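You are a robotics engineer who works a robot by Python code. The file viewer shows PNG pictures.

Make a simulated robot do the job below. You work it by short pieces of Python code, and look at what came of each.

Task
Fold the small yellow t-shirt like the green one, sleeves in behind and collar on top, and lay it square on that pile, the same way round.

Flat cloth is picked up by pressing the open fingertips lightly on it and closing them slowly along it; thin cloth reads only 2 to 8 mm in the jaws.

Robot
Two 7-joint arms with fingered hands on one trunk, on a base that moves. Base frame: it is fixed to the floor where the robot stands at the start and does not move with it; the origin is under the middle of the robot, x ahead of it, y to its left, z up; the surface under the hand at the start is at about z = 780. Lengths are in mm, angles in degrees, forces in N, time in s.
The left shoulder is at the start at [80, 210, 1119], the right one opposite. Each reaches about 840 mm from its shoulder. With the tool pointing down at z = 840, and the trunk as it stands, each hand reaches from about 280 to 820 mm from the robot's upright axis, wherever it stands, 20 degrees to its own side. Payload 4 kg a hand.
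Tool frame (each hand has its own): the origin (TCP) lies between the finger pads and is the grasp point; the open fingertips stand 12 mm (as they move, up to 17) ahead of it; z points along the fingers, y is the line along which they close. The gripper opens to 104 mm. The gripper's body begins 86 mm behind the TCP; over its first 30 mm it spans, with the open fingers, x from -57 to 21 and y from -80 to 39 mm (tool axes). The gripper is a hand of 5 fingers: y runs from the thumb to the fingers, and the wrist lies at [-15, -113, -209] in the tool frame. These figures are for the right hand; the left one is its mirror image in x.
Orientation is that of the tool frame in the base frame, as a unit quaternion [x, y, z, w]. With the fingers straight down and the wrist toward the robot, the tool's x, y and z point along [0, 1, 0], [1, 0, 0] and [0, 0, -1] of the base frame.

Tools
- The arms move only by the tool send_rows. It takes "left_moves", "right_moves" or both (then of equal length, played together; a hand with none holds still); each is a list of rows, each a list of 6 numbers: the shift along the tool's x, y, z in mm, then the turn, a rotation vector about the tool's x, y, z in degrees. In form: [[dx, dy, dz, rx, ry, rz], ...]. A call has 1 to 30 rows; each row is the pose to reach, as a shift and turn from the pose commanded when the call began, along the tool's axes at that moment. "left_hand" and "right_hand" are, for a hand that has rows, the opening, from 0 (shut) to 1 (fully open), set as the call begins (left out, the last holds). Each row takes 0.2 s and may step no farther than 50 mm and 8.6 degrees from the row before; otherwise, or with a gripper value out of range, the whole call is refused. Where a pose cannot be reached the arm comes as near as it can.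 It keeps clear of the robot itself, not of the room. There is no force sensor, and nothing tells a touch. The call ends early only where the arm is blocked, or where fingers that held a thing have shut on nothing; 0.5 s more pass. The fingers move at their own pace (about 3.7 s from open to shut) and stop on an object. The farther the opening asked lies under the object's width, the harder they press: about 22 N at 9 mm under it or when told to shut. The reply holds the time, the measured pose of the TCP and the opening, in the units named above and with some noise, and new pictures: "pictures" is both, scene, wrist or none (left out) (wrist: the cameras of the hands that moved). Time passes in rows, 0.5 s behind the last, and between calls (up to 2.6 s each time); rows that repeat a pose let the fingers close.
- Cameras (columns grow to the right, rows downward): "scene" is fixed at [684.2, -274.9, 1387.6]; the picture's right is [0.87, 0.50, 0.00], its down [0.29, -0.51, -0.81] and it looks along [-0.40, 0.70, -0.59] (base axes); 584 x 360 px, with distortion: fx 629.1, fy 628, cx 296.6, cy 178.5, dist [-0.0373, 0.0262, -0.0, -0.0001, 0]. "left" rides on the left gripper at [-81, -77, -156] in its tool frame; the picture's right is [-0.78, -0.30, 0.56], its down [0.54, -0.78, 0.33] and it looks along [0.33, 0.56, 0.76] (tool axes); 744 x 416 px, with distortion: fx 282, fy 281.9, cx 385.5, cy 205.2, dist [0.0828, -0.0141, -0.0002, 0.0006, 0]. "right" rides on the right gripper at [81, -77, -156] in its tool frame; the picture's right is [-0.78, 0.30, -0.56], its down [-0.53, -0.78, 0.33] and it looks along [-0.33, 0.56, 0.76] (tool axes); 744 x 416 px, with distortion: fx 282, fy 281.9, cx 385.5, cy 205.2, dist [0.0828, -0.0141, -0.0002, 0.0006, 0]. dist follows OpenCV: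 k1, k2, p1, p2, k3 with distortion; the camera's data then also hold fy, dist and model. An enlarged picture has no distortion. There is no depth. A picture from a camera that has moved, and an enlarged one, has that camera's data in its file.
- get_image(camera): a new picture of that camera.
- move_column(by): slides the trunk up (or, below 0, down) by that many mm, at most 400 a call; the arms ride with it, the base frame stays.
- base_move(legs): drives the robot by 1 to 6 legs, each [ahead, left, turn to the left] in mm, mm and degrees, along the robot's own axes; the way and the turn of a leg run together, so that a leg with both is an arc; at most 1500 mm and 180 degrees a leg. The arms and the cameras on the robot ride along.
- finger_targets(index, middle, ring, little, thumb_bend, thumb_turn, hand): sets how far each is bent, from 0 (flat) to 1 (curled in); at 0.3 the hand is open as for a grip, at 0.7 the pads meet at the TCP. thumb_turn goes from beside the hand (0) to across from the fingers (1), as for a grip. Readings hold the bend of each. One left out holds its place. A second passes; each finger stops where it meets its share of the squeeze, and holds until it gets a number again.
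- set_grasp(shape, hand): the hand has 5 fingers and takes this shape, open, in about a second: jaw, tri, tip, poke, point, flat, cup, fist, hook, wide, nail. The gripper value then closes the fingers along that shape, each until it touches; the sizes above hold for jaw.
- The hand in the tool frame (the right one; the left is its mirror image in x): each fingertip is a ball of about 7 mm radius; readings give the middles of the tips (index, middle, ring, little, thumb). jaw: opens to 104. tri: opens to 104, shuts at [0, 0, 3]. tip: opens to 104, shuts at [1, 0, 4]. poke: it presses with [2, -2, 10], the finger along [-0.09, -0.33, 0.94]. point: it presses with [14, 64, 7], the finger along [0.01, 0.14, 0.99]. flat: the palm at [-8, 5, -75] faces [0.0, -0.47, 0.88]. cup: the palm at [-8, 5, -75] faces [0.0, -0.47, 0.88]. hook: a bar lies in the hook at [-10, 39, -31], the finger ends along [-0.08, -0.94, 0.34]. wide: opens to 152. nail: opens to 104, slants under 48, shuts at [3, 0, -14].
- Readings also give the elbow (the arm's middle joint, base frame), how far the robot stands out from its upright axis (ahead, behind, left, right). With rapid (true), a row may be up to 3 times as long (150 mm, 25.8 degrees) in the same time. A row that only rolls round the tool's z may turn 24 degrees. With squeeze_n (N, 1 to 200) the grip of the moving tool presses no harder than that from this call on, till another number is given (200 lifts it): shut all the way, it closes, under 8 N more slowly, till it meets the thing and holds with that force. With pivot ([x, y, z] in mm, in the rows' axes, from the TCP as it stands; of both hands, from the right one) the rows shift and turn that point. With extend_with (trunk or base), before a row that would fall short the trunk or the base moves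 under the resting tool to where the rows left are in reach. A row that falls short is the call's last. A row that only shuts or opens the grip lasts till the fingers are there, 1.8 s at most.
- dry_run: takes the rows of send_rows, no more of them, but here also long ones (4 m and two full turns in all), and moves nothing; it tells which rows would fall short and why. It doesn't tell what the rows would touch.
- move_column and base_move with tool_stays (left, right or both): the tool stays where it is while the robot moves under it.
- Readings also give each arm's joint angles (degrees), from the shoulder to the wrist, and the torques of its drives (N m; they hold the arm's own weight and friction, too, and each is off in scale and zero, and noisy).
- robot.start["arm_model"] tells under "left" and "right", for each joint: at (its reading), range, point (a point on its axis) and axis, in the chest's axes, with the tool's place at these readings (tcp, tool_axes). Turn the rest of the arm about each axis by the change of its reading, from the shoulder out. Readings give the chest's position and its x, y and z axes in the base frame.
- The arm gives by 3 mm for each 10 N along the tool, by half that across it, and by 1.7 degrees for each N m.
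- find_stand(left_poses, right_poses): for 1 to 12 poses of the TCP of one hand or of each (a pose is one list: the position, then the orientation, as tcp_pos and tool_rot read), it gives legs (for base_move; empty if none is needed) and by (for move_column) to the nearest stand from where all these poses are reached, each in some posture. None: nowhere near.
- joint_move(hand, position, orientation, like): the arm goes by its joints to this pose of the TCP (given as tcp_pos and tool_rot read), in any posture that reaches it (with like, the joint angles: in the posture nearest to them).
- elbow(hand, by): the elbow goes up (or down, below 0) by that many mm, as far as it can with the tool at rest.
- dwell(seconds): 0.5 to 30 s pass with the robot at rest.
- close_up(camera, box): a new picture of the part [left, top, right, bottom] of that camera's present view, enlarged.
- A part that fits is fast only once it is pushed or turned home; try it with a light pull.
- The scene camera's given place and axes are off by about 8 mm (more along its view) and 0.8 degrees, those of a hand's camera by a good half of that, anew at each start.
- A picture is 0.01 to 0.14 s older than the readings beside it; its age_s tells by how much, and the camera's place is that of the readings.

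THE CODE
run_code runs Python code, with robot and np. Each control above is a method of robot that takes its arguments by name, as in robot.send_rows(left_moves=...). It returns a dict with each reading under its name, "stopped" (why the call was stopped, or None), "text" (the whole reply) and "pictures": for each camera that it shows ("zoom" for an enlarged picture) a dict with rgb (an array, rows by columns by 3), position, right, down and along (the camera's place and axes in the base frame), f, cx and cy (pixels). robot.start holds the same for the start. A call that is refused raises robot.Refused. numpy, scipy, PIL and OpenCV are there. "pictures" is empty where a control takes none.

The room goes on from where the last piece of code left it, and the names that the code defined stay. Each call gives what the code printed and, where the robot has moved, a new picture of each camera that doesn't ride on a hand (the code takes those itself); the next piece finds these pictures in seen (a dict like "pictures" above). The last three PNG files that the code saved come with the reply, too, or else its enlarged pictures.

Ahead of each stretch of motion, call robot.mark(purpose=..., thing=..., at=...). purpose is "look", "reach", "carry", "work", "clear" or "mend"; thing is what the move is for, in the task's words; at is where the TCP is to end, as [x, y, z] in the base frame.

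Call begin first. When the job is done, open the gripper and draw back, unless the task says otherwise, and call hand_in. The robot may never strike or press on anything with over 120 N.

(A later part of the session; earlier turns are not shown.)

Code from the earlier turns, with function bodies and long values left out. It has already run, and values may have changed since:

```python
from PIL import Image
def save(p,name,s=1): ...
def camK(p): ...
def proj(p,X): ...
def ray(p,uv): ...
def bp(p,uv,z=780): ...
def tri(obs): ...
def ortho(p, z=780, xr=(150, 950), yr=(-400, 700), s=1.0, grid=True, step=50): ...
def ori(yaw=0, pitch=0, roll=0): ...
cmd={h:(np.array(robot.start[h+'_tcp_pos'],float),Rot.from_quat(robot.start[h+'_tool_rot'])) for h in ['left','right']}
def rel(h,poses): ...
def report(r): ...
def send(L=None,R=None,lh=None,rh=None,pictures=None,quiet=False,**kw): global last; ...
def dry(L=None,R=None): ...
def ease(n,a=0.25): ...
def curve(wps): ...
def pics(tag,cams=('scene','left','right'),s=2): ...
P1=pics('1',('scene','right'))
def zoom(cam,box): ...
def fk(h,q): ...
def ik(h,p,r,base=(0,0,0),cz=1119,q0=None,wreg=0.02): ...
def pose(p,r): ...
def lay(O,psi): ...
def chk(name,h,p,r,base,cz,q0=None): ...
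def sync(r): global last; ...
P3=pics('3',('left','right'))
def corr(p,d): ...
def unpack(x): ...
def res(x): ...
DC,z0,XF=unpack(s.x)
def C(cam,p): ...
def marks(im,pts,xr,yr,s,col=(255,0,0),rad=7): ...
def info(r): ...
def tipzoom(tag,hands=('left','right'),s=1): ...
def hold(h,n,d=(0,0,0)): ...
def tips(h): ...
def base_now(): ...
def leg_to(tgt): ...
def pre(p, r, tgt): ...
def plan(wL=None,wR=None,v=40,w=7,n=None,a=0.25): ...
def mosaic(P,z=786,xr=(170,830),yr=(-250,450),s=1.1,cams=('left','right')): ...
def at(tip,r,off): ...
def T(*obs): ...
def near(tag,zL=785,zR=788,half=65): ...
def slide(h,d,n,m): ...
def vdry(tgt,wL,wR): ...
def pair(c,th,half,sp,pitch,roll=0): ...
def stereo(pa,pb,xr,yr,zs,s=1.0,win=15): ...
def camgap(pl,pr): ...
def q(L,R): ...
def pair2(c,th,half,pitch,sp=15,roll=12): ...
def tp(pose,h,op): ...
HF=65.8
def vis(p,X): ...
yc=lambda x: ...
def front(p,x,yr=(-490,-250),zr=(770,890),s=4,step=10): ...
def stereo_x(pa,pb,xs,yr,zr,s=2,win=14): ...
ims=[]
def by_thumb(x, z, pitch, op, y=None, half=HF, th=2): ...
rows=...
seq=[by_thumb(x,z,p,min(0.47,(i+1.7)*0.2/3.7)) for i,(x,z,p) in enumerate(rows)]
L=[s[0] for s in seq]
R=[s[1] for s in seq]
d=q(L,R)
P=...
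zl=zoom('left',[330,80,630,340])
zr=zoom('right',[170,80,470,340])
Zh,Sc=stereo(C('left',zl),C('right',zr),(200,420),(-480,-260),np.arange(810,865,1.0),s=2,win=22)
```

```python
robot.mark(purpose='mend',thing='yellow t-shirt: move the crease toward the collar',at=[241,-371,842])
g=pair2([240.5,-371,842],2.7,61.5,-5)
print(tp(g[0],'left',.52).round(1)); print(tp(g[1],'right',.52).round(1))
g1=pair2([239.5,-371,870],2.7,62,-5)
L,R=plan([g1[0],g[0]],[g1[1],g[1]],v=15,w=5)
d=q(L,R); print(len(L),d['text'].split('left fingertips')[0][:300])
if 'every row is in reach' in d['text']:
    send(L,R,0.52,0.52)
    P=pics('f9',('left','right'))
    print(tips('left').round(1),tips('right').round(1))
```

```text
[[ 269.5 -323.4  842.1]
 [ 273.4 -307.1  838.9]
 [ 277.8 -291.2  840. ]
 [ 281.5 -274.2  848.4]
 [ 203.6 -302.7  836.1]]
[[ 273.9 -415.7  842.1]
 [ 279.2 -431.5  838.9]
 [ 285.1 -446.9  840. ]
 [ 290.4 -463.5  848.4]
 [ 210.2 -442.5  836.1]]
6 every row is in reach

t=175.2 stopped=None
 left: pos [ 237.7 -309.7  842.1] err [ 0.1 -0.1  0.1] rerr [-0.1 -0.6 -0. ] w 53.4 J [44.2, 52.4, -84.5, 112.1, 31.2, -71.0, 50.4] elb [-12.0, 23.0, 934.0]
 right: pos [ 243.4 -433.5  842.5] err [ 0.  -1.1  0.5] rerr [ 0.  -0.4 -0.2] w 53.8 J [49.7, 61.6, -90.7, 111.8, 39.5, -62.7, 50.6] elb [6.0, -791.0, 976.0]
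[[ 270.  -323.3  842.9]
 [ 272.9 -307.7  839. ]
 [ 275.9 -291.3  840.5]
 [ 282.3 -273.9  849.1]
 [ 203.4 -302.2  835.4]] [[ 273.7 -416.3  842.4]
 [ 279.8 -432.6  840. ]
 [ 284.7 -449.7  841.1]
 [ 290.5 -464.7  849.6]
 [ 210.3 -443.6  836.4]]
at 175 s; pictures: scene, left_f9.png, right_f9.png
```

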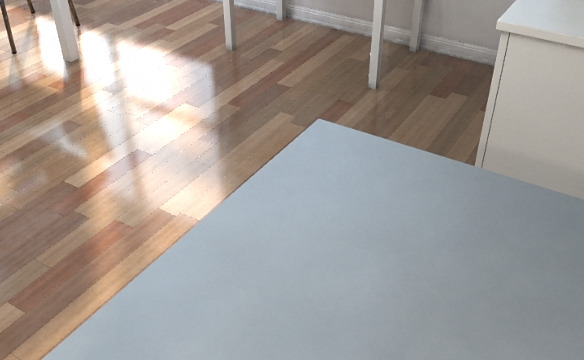

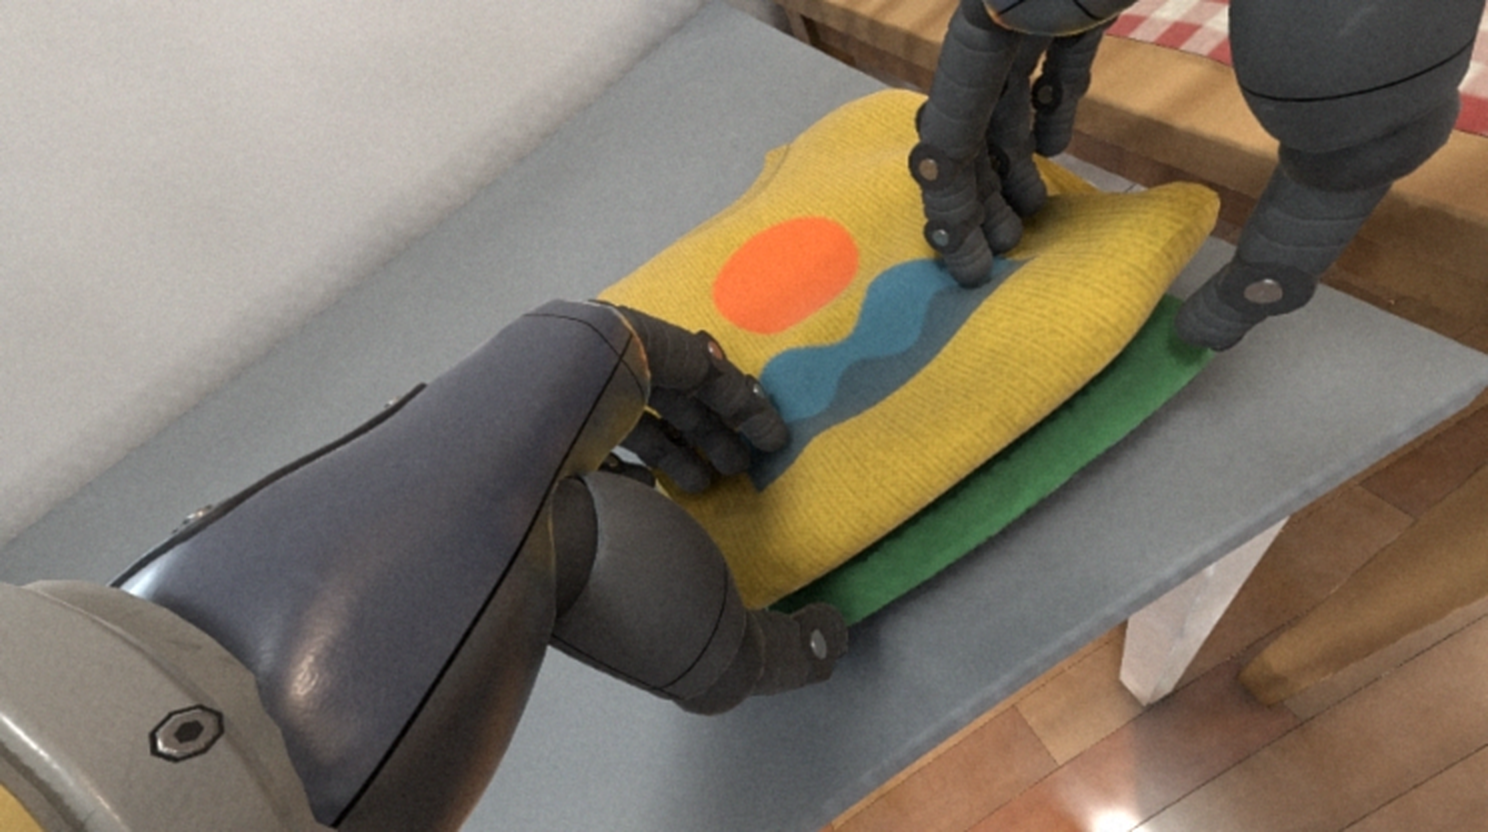

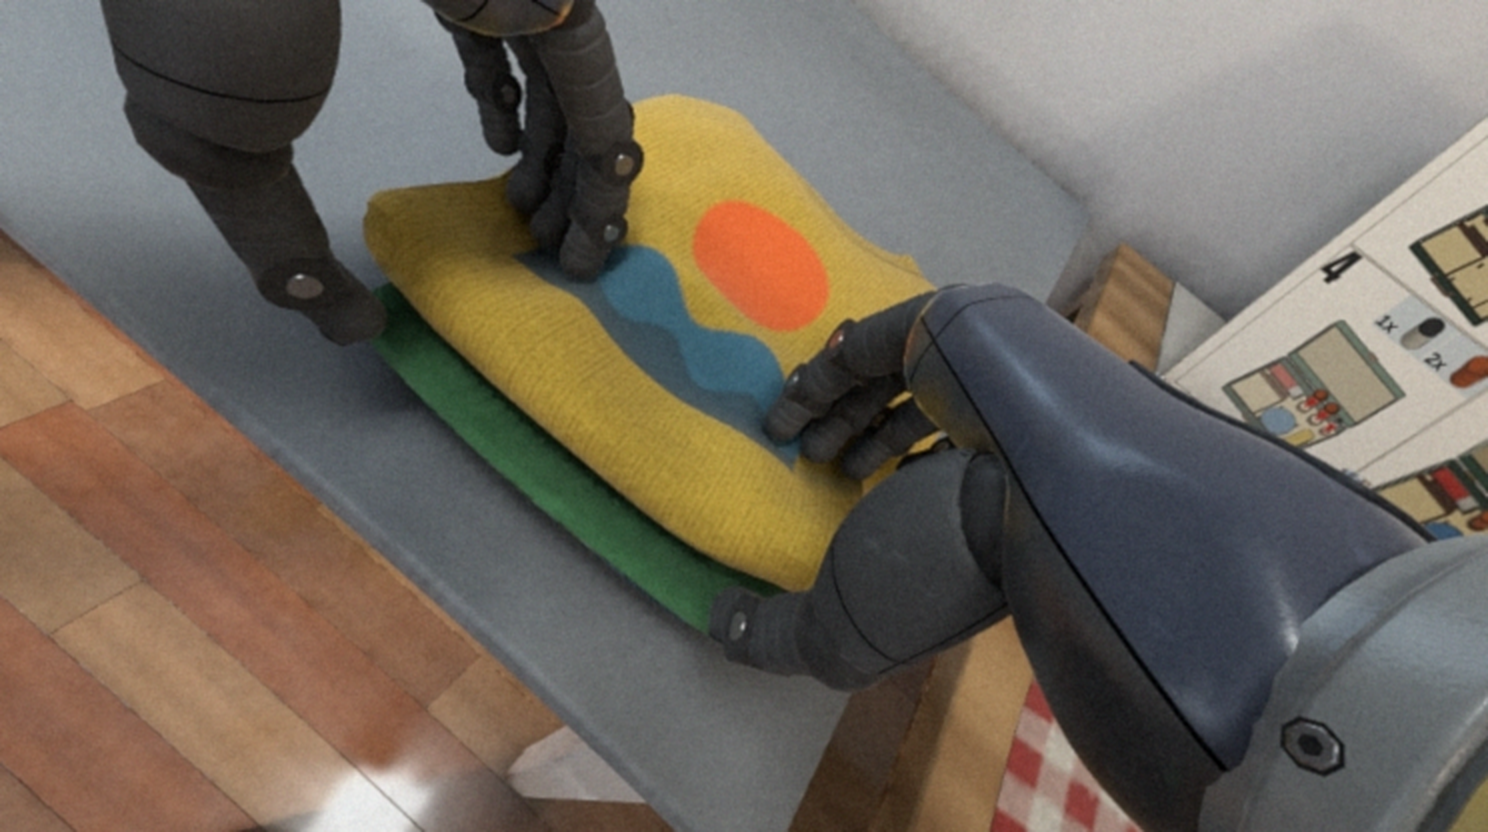

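```python
P9f=P
zl=zoom('left',[330,70,630,340]); zr=zoom('right',[160,70,460,340])
Zh,Sc=stereo(C('left',zl),C('right',zr),(200,300),(-480,-260),np.arange(805,865,0.5),s=3,win=16)
for x in range(285,205,-5):
    print(x,[f"{Zh[int((300-x)*3),int((-260-y)*3)]:.0f}({Sc[int((300-x)*3),int((-260-y)*3)]:.1f})" for y in range(-295,-460,-20)])
print(T(('left',P['left'],(762,490)),('right',P['right'],(515,257))),T(('left',P['left'],(1023,264)),('right',P['right'],(795,465))))
Image.fromarray(np.hstack([ortho(C(h,z),843,(180,330),(-490,-250),3.2,step=10) for h,z in (('left',zl),('right',zr))])).save('mos.png')
Image.fromarray(np.hstack([zl['rgb'][:,120:-120],zr['rgb'][:,120:-120]])).resize((1512,624),Image.LANCZOS).save('z1.png')
```

```text
285 ['852(0.2)', '822(0.3)', '850(0.5)', '847(0.9)', '846(0.9)', '850(0.6)', '864(0.3)', '849(0.7)', '842(0.5)']
280 ['862(0.4)', '825(0.3)', '845(0.7)', '846(0.6)', '844(0.7)', '852(0.3)', '828(0.2)', '846(0.7)', '838(0.7)']
275 ['857(0.7)', '858(0.1)', '845(0.8)', '835(0.7)', '808(0.6)', '838(0.6)', '862(0.6)', '842(0.8)', '839(0.5)']
270 ['844(0.6)', '850(0.2)', '842(0.8)', '836(0.7)', '813(0.8)', '836(0.7)', '836(0.8)', '834(0.7)', '858(0.5)']
265 ['844(0.6)', '808(0.5)', '840(0.7)', '834(0.4)', '820(0.9)', '806(0.4)', '837(0.9)', '824(0.5)', '860(0.6)']
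260 ['842(0.5)', '830(0.8)', '840(0.6)', '809(0.4)', '825(0.9)', '836(0.9)', '838(0.9)', '830(0.6)', '861(0.6)']
255 ['808(0.5)', '832(0.9)', '842(0.7)', '840(0.7)', '831(0.8)', '836(0.9)', '840(0.8)', '832(0.6)', '862(0.6)']
250 ['822(0.4)', '840(0.8)', '844(0.7)', '844(0.9)', '836(0.7)', '822(0.6)', '834(0.6)', '832(0.6)', '810(0.5)']
245 ['808(0.4)', '806(0.6)', '828(0.6)', '847(0.9)', '842(0.5)', '824(0.5)', '835(0.6)', '840(0.5)', '838(0.3)']
240 ['805(0.5)', '830(0.6)', '846(0.7)', '850(0.7)', '840(0.5)', '842(0.6)', '848(0.6)', '847(0.5)', '838(0.5)']
235 ['832(0.3)', '829(0.5)', '847(0.6)', '827(0.5)', '819(0.5)', '843(0.6)', '805(0.6)', '853(0.6)', '824(0.5)']
230 ['850(0.4)', '846(0.6)', '847(0.7)', '808(0.6)', '808(0.6)', '805(0.6)', '808(1.0)', '825(0.6)', '826(0.7)']
225 ['850(0.3)', '848(0.6)', '847(0.6)', '805(0.6)', '805(0.6)', '805(0.7)', '808(1.0)', '827(1.0)', '830(0.4)']
220 ['807(0.3)', '838(0.6)', '832(0.6)', '809(0.7)', '805(0.7)', '807(0.7)', '810(0.9)', '826(0.9)', '851(0.4)']
215 ['832(0.4)', '845(0.8)', '844(0.6)', '812(0.7)', '812(0.7)', '817(0.6)', '819(0.8)', '830(0.4)', '819(0.3)']
210 ['855(0.3)', '850(0.9)', '855(0.8)', '824(0.7)', '808(0.7)', '823(0.5)', '827(0.5)', '813(0.3)', '820(0.3)']
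(array([ 249.8, -310.3,  841.2]), [0.2, 0.2]) (array([ 265.2, -430. ,  835.2]), [0.8, 0.8])
at 175 s; pictures: mos.png, z1.png
```

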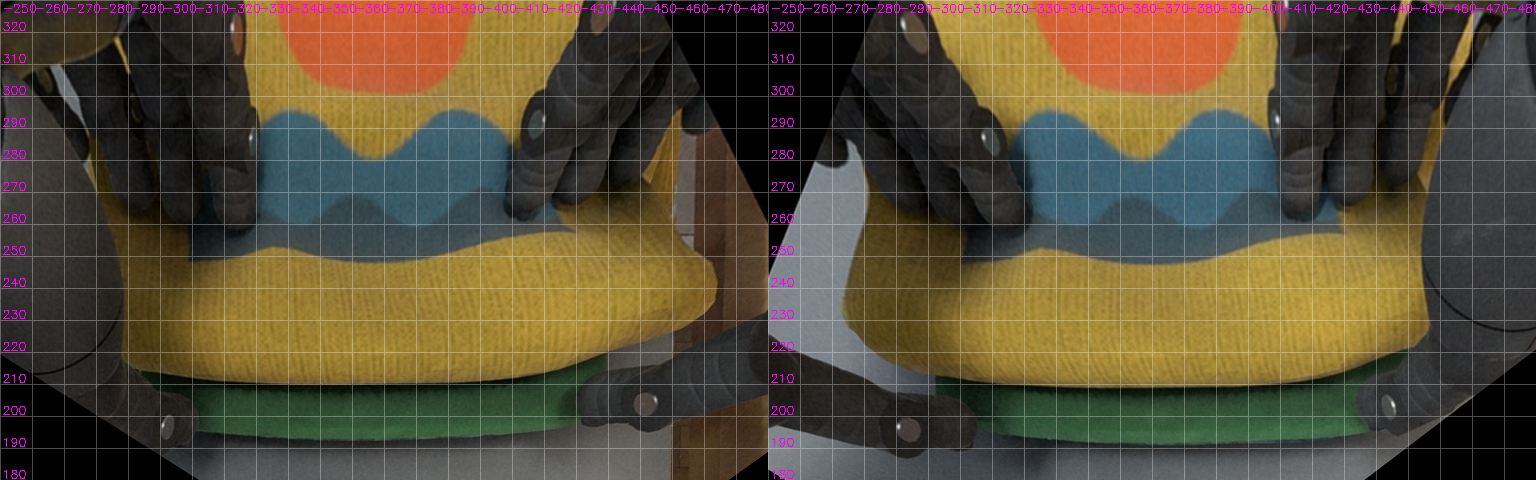

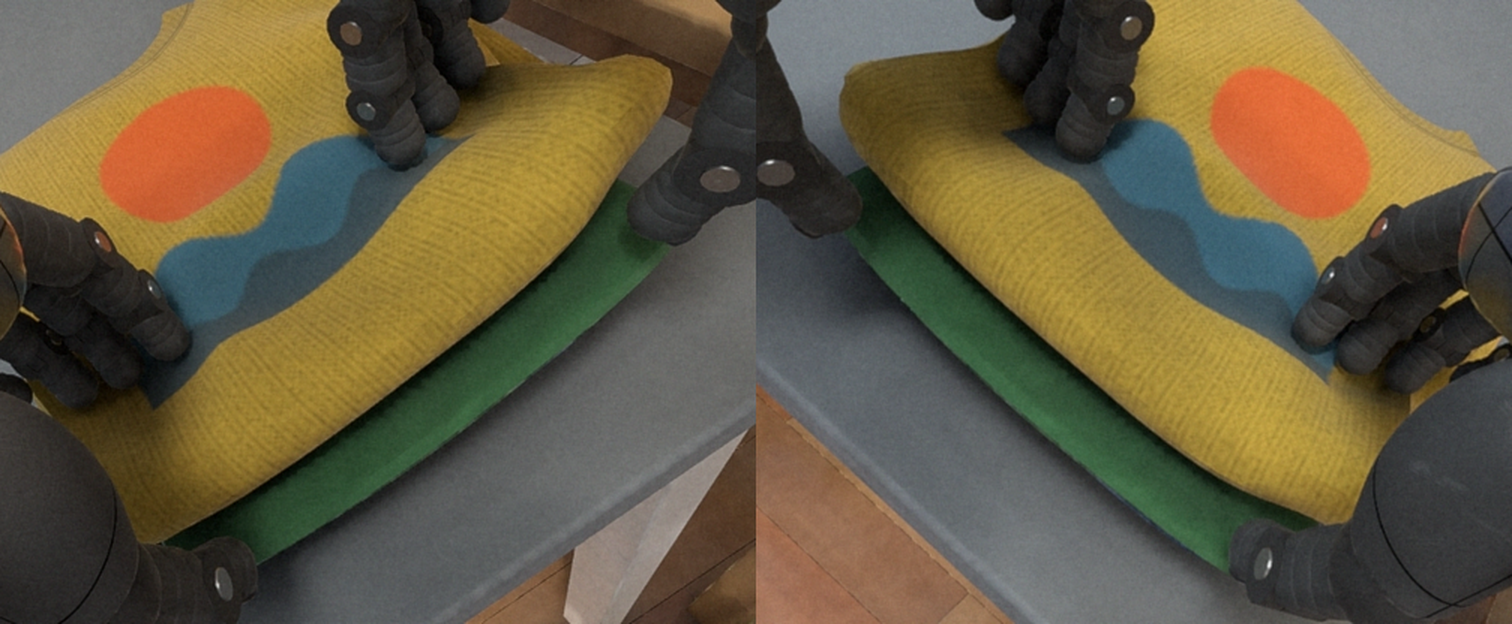

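```python
gn=pair2([240.5,-371,842],2.7,61.5,1.5)
offL=np.array([11,7+52*.52,4.]); offR=np.array([-11,7+52*.52,4.])
mL=tips('left')[1].copy(); mR=tips('right')[1].copy()
eL=at([mL[0]+0.5,mL[1],837.5],gn[0][1],offL); eR=at([mR[0]+8,mR[1]+0.5,837.5],gn[1][1],offR)
midR=((cmd['right'][0]+eR[0])/2+[0,0,20],gn[1][1]); 
L,_=plan([eL],None,n=5); _,R=plan(None,[(cmd['right'][0]+[1,0,14],gn[1][1]),midR,(eR[0]+[0,0,12],eR[1]),eR],n=5)
print(tp(eL,'left',.52).round(1),tp(eR,'right',.52).round(1))
send(L,R,quiet=True)
print(tips('left').round(1),tips('right').round(1))
P=pics('fa',('left','right'))
```

```text
[[ 269.9 -323.9  841.1]
 [ 273.4 -307.7  837.5]
 [ 277.9 -291.8  837.9]
 [ 282.5 -274.8  845.8]
 [ 203.8 -303.3  842.6]] [[ 282.8 -416.2  841.1]
 [ 287.8 -432.1  837.5]
 [ 293.8 -447.5  837.9]
 [ 299.9 -464.   845.8]
 [ 218.9 -443.   842.6]]
[[ 270.7 -323.8  842.6]
 [ 273.1 -308.3  838.3]
 [ 278.9 -290.8  839.3]
 [ 283.6 -274.4  847.1]
 [ 203.6 -302.7  842.8]] [[ 282.5 -417.2  842.2]
 [ 288.3 -433.5  839.2]
 [ 292.7 -450.3  839. ]
 [ 300.2 -465.5  847.5]
 [ 218.9 -444.6  843.9]]
at 177 s; pictures: scene, left_fa.png, right_fa.png
```

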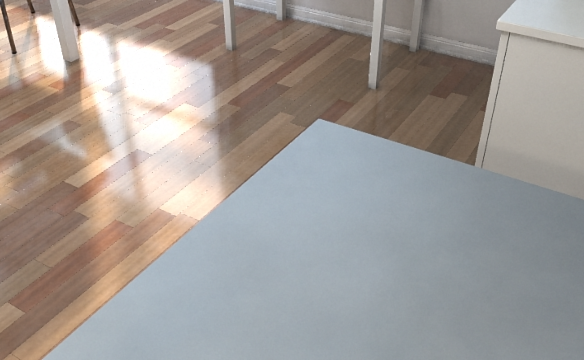

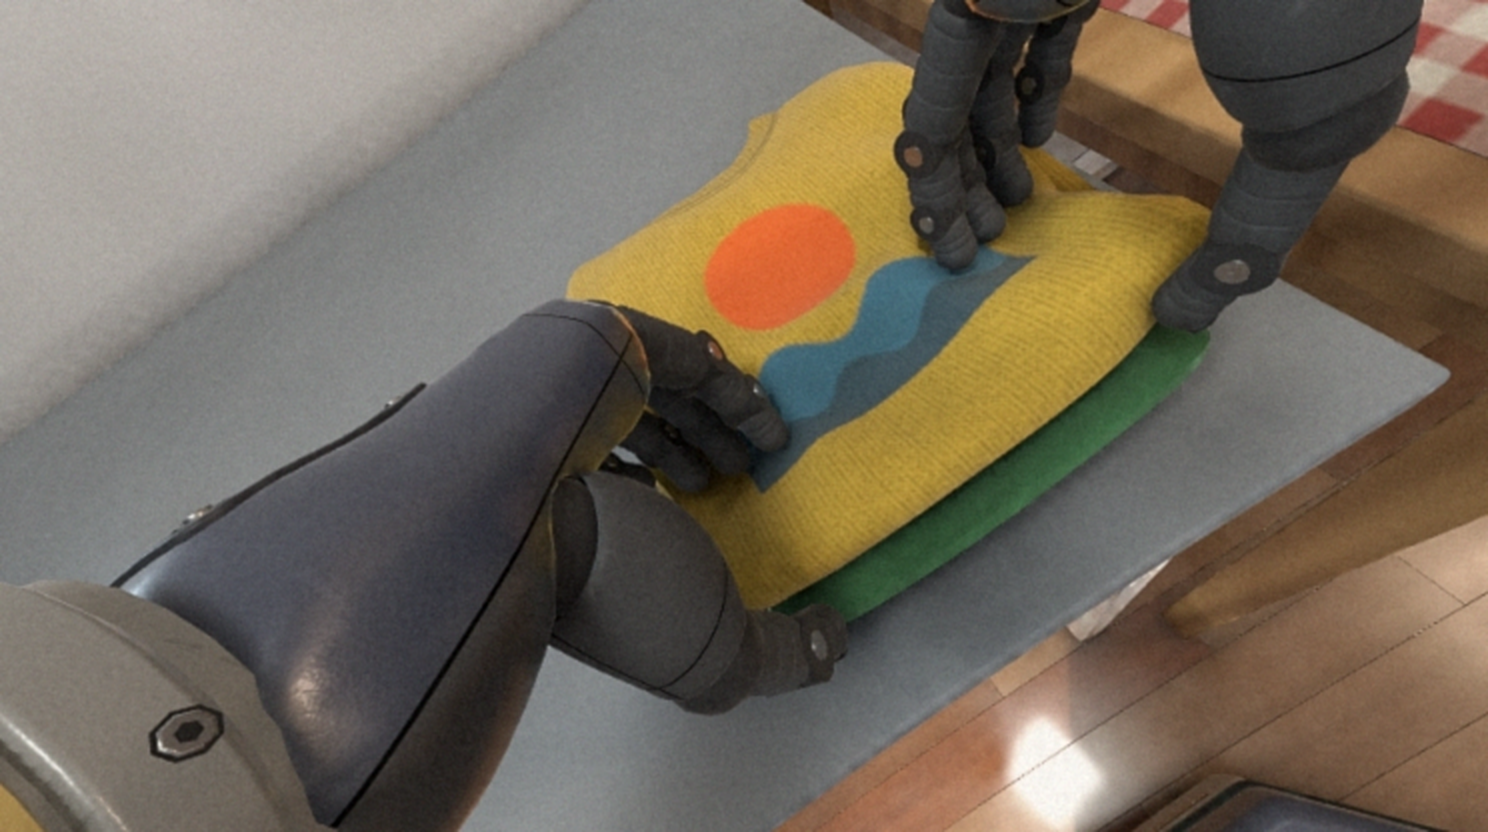

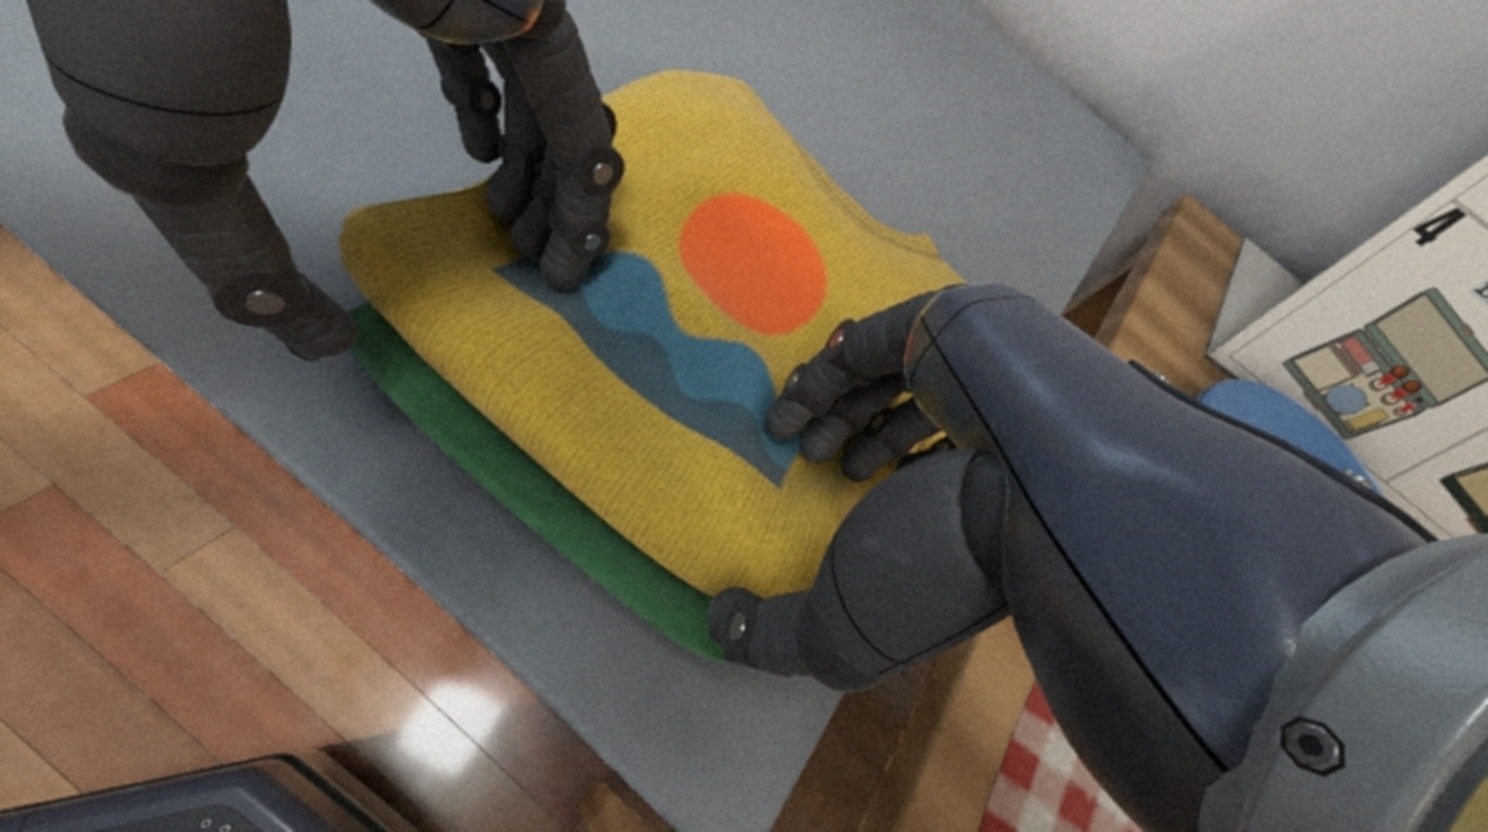

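```python
send(slide('left',[25,0.5,-0.5],9.5,11),slide('right',[24,1,-0.5],9.5,11),0,0)
print(tips('left').round(1),tips('right').round(1))
P=pics('fb',('left','right'))
```

```text
t=179.4 stopped=None
 left: pos [ 263.  -310.4  845.6] err [-0.2 -0.8  1.5] rerr [-0.2 -0.3  0. ] w 0.0 J [38.2, 57.7, -78.1, 102.6, 43.1, -72.6, 47.2] elb [18.0, 15.0, 954.0]
 right: pos [ 275.8 -432.9  846.1] err [-0.7 -0.9  2. ] rerr [ 0.3 -0.1  0. ] w 0.0 J [43.0, 66.5, -84.6, 100.3, 53.3, -64.0, 44.5] elb [37.0, -777.0, 996.0]
[[ 261.6 -317.3  843.5]
 [ 268.1 -301.9  838.6]
 [ 269.7 -286.4  838.4]
 [ 273.6 -266.4  848.2]
 [ 245.3 -308.5  842.8]] [[ 278.9 -425.8  842.9]
 [ 283.4 -440.8  839.4]
 [ 285.9 -457.6  839.6]
 [ 290.3 -474.5  847.6]
 [ 262.2 -435.9  841.8]]
at 180 s; pictures: scene, left_fb.png, right_fb.png
```

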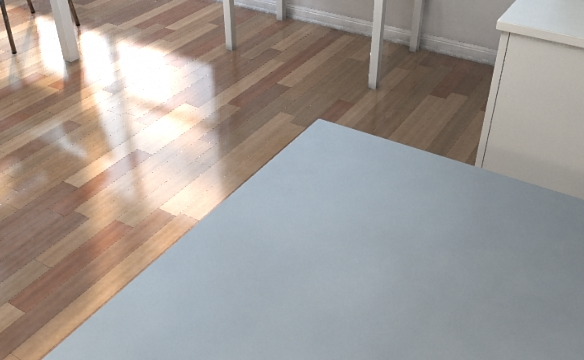

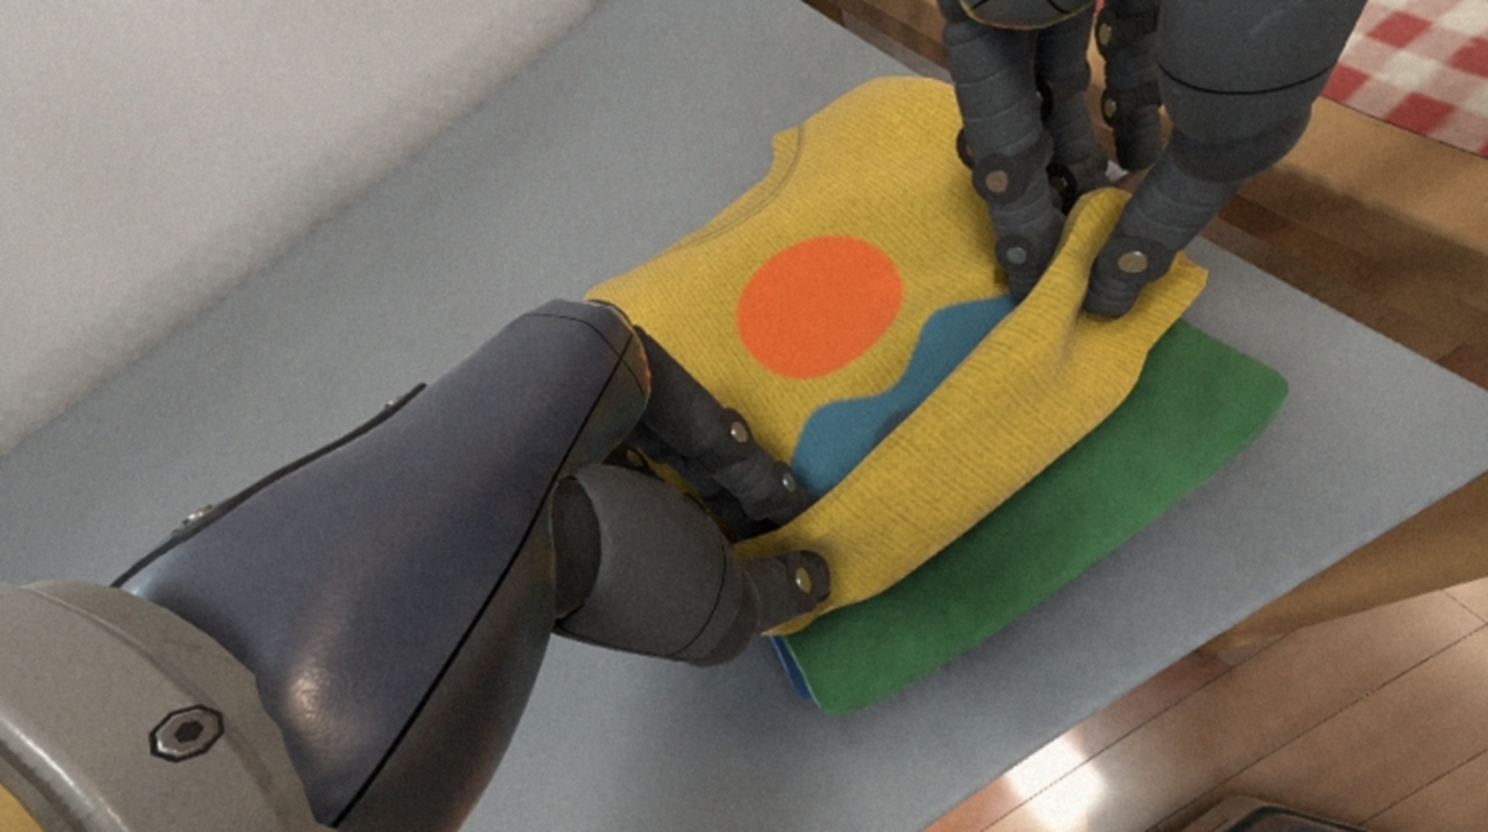

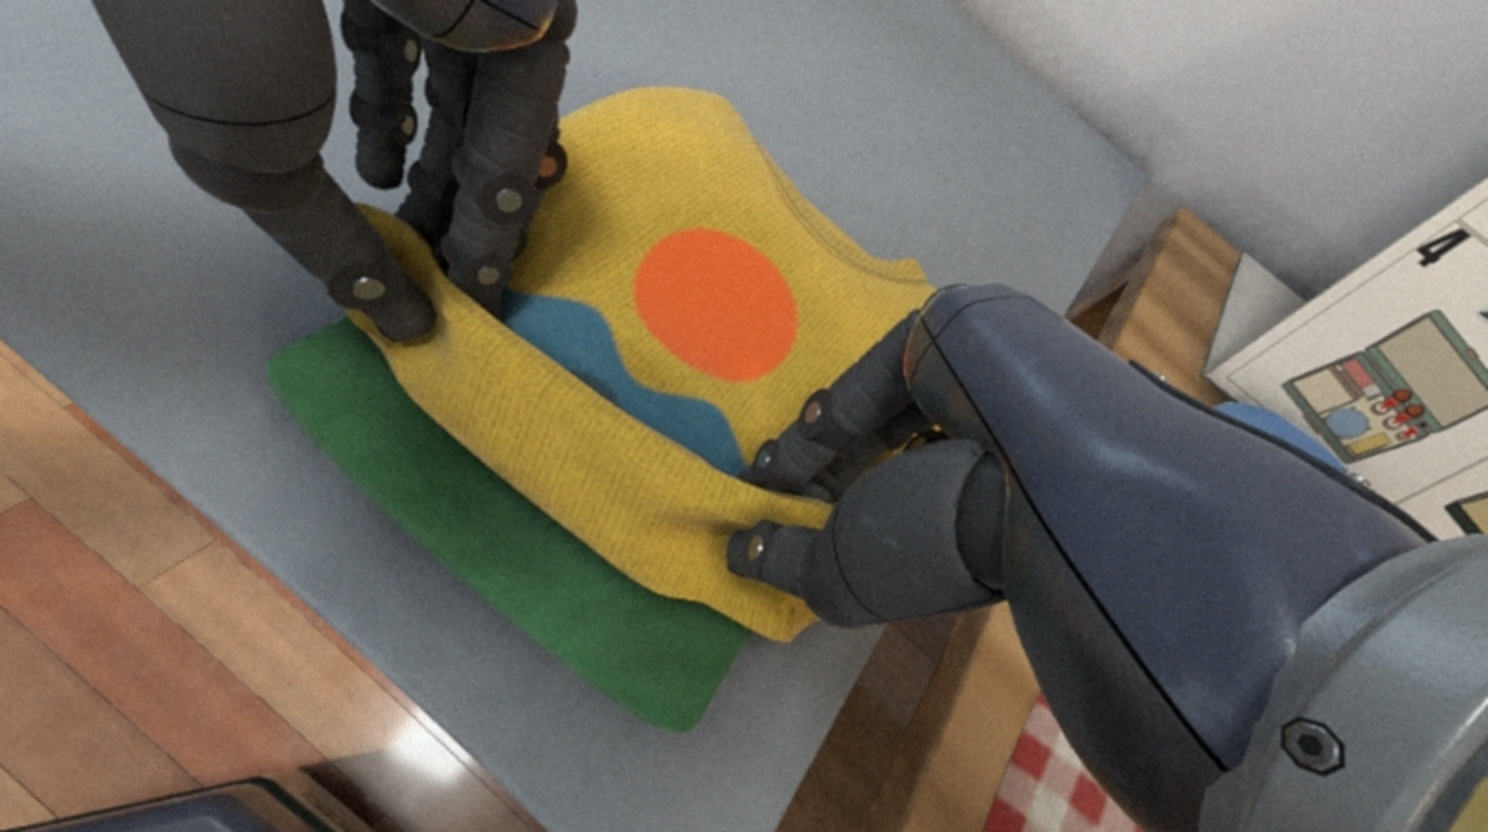

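```python
robot.mark(purpose='mend',thing='yellow t-shirt: hang it from the new crease and lay it again',at=[485,-363,1062])
HF=62.0
path=[(275,885,0,5.5),(308,948,-8,4),(378,1012,-16,3),(445,1052,-21,2.5),(485,1062,-23,2.5)]
seq=[pair2([x,yc(x)-1,z],th,HF,p) for i,(x,z,p,th) in enumerate(path)]
L,R=plan([s[0] for s in seq],[s[1] for s in seq],v=24,w=5,a=0.25)
d=q(L[:30],R[:30]); print(len(L),d['text'].split('left fingertips')[0][:300])
if 'every row is in reach' in d['text']:
    send(L,R)
    P=pics('fc',('left','right'))
```

```text
16 every row is in reach

t=183.4 stopped=None
 left: pos [ 482.5 -301.3 1061.7] err [ 0.2 -0.6 -0.3] rerr [ 0.1  0.2 -0.1] w 0.0 J [18.8, 84.6, -58.7, 64.6, 50.5, -58.8, 26.7] elb [110.0, -40.9, 1079.0]
 right: pos [ 488.1 -426.3 1062.6] err [ 0.4 -1.7  0.6] rerr [0.  0.2 0.1] w 0.0 J [23.3, 88.6, -65.6, 63.3, 61.7, -53.3, 23.1] elb [117.0, -709.0, 1102.0]
at 184 s; pictures: scene, left_fc.png, right_fc.png
```

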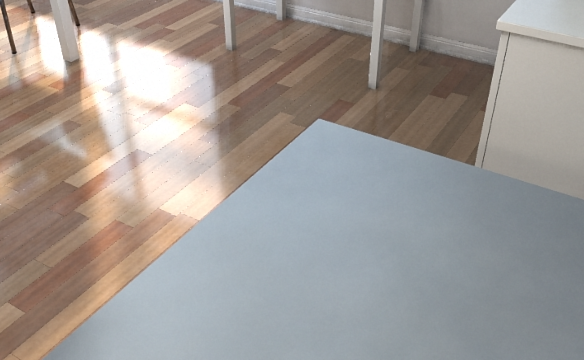

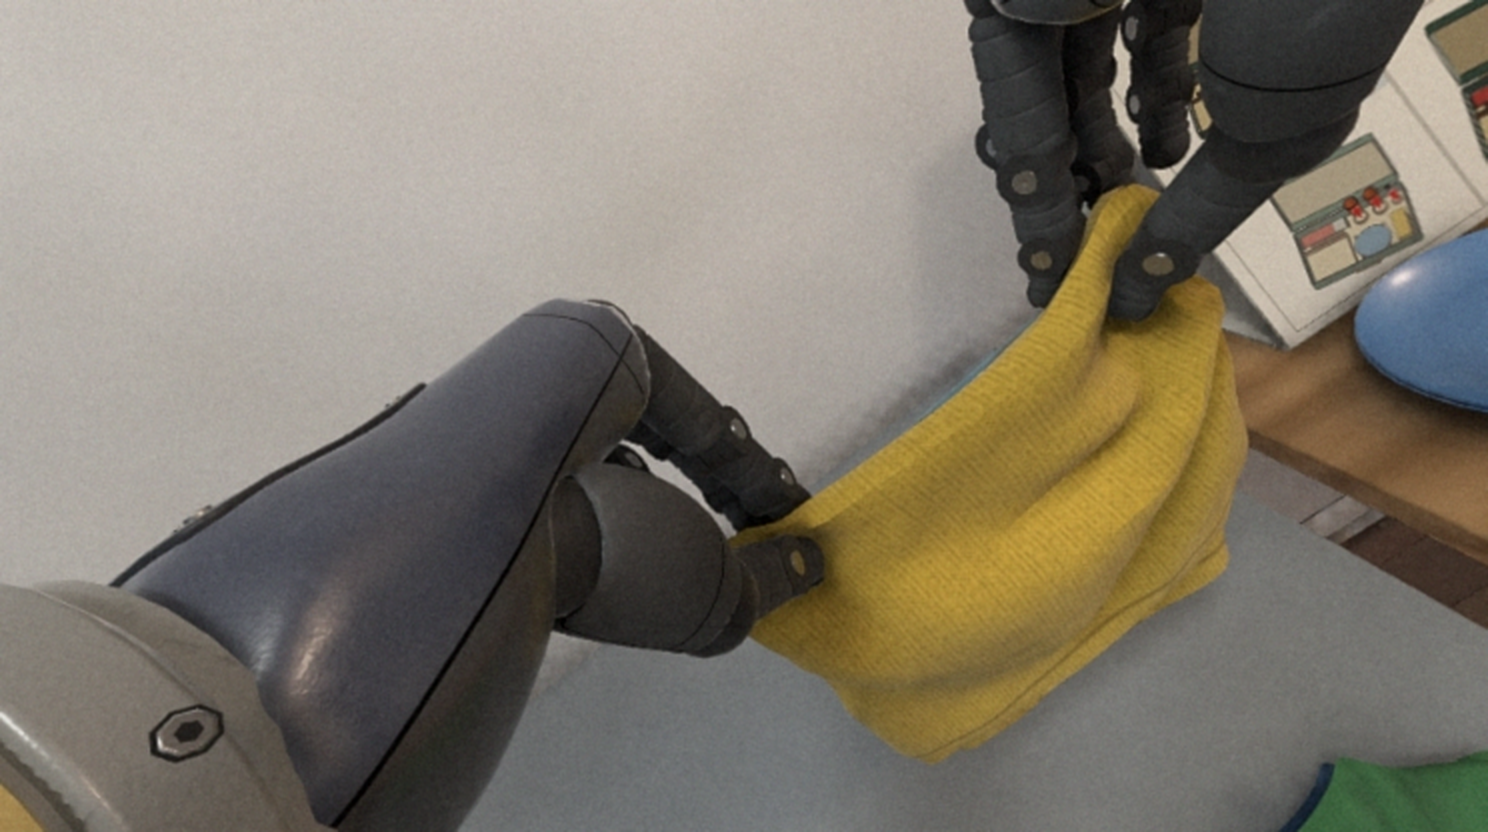

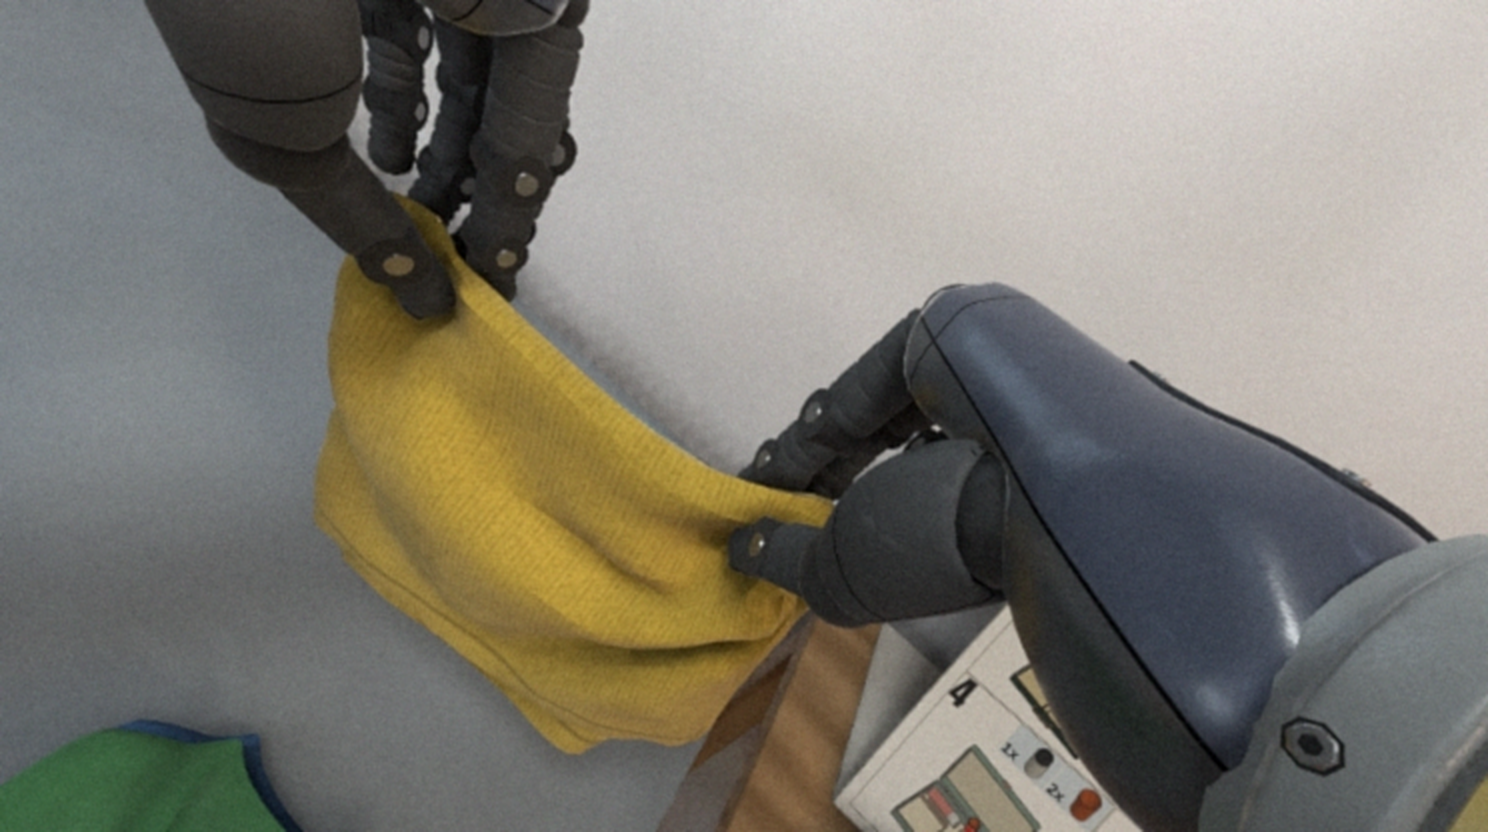

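```python
Pcf=P
print('hem L',T(('left',P['left'],(935,762)),('right',P['right'],(316,522))))
print('hem R',T(('left',P['left'],(1226,572)),('right',P['right'],(680,744))))
print('hem mid',T(('left',P['left'],(1140,622)),('right',P['right'],(578,754))))
zl=zoom('left',[360,80,660,400]); zr=zoom('right',[140,80,440,400])
Image.fromarray(zl['rgb']).resize((1488,832),Image.LANCZOS).save('z1.png'); Image.fromarray(zr['rgb']).resize((1488,832),Image.LANCZOS).save('z2.png')
Image.fromarray(np.hstack([front(C(h,P[h]),470,yr=(-490,-230),zr=(820,1100),s=2.8) for h in ('left','right')])).save('fr.png')
```

```text
hem L (array([ 476.7, -275.1,  888.6]), [1.8, 1.8])
hem R (array([ 516.1, -469.7,  835.7]), [24.9, 24.9])
hem mid (array([ 720.2, -493.2,  350.1]), [2.1, 2.1])
at 184 s; pictures: z1.png, z2.png, fr.png
```

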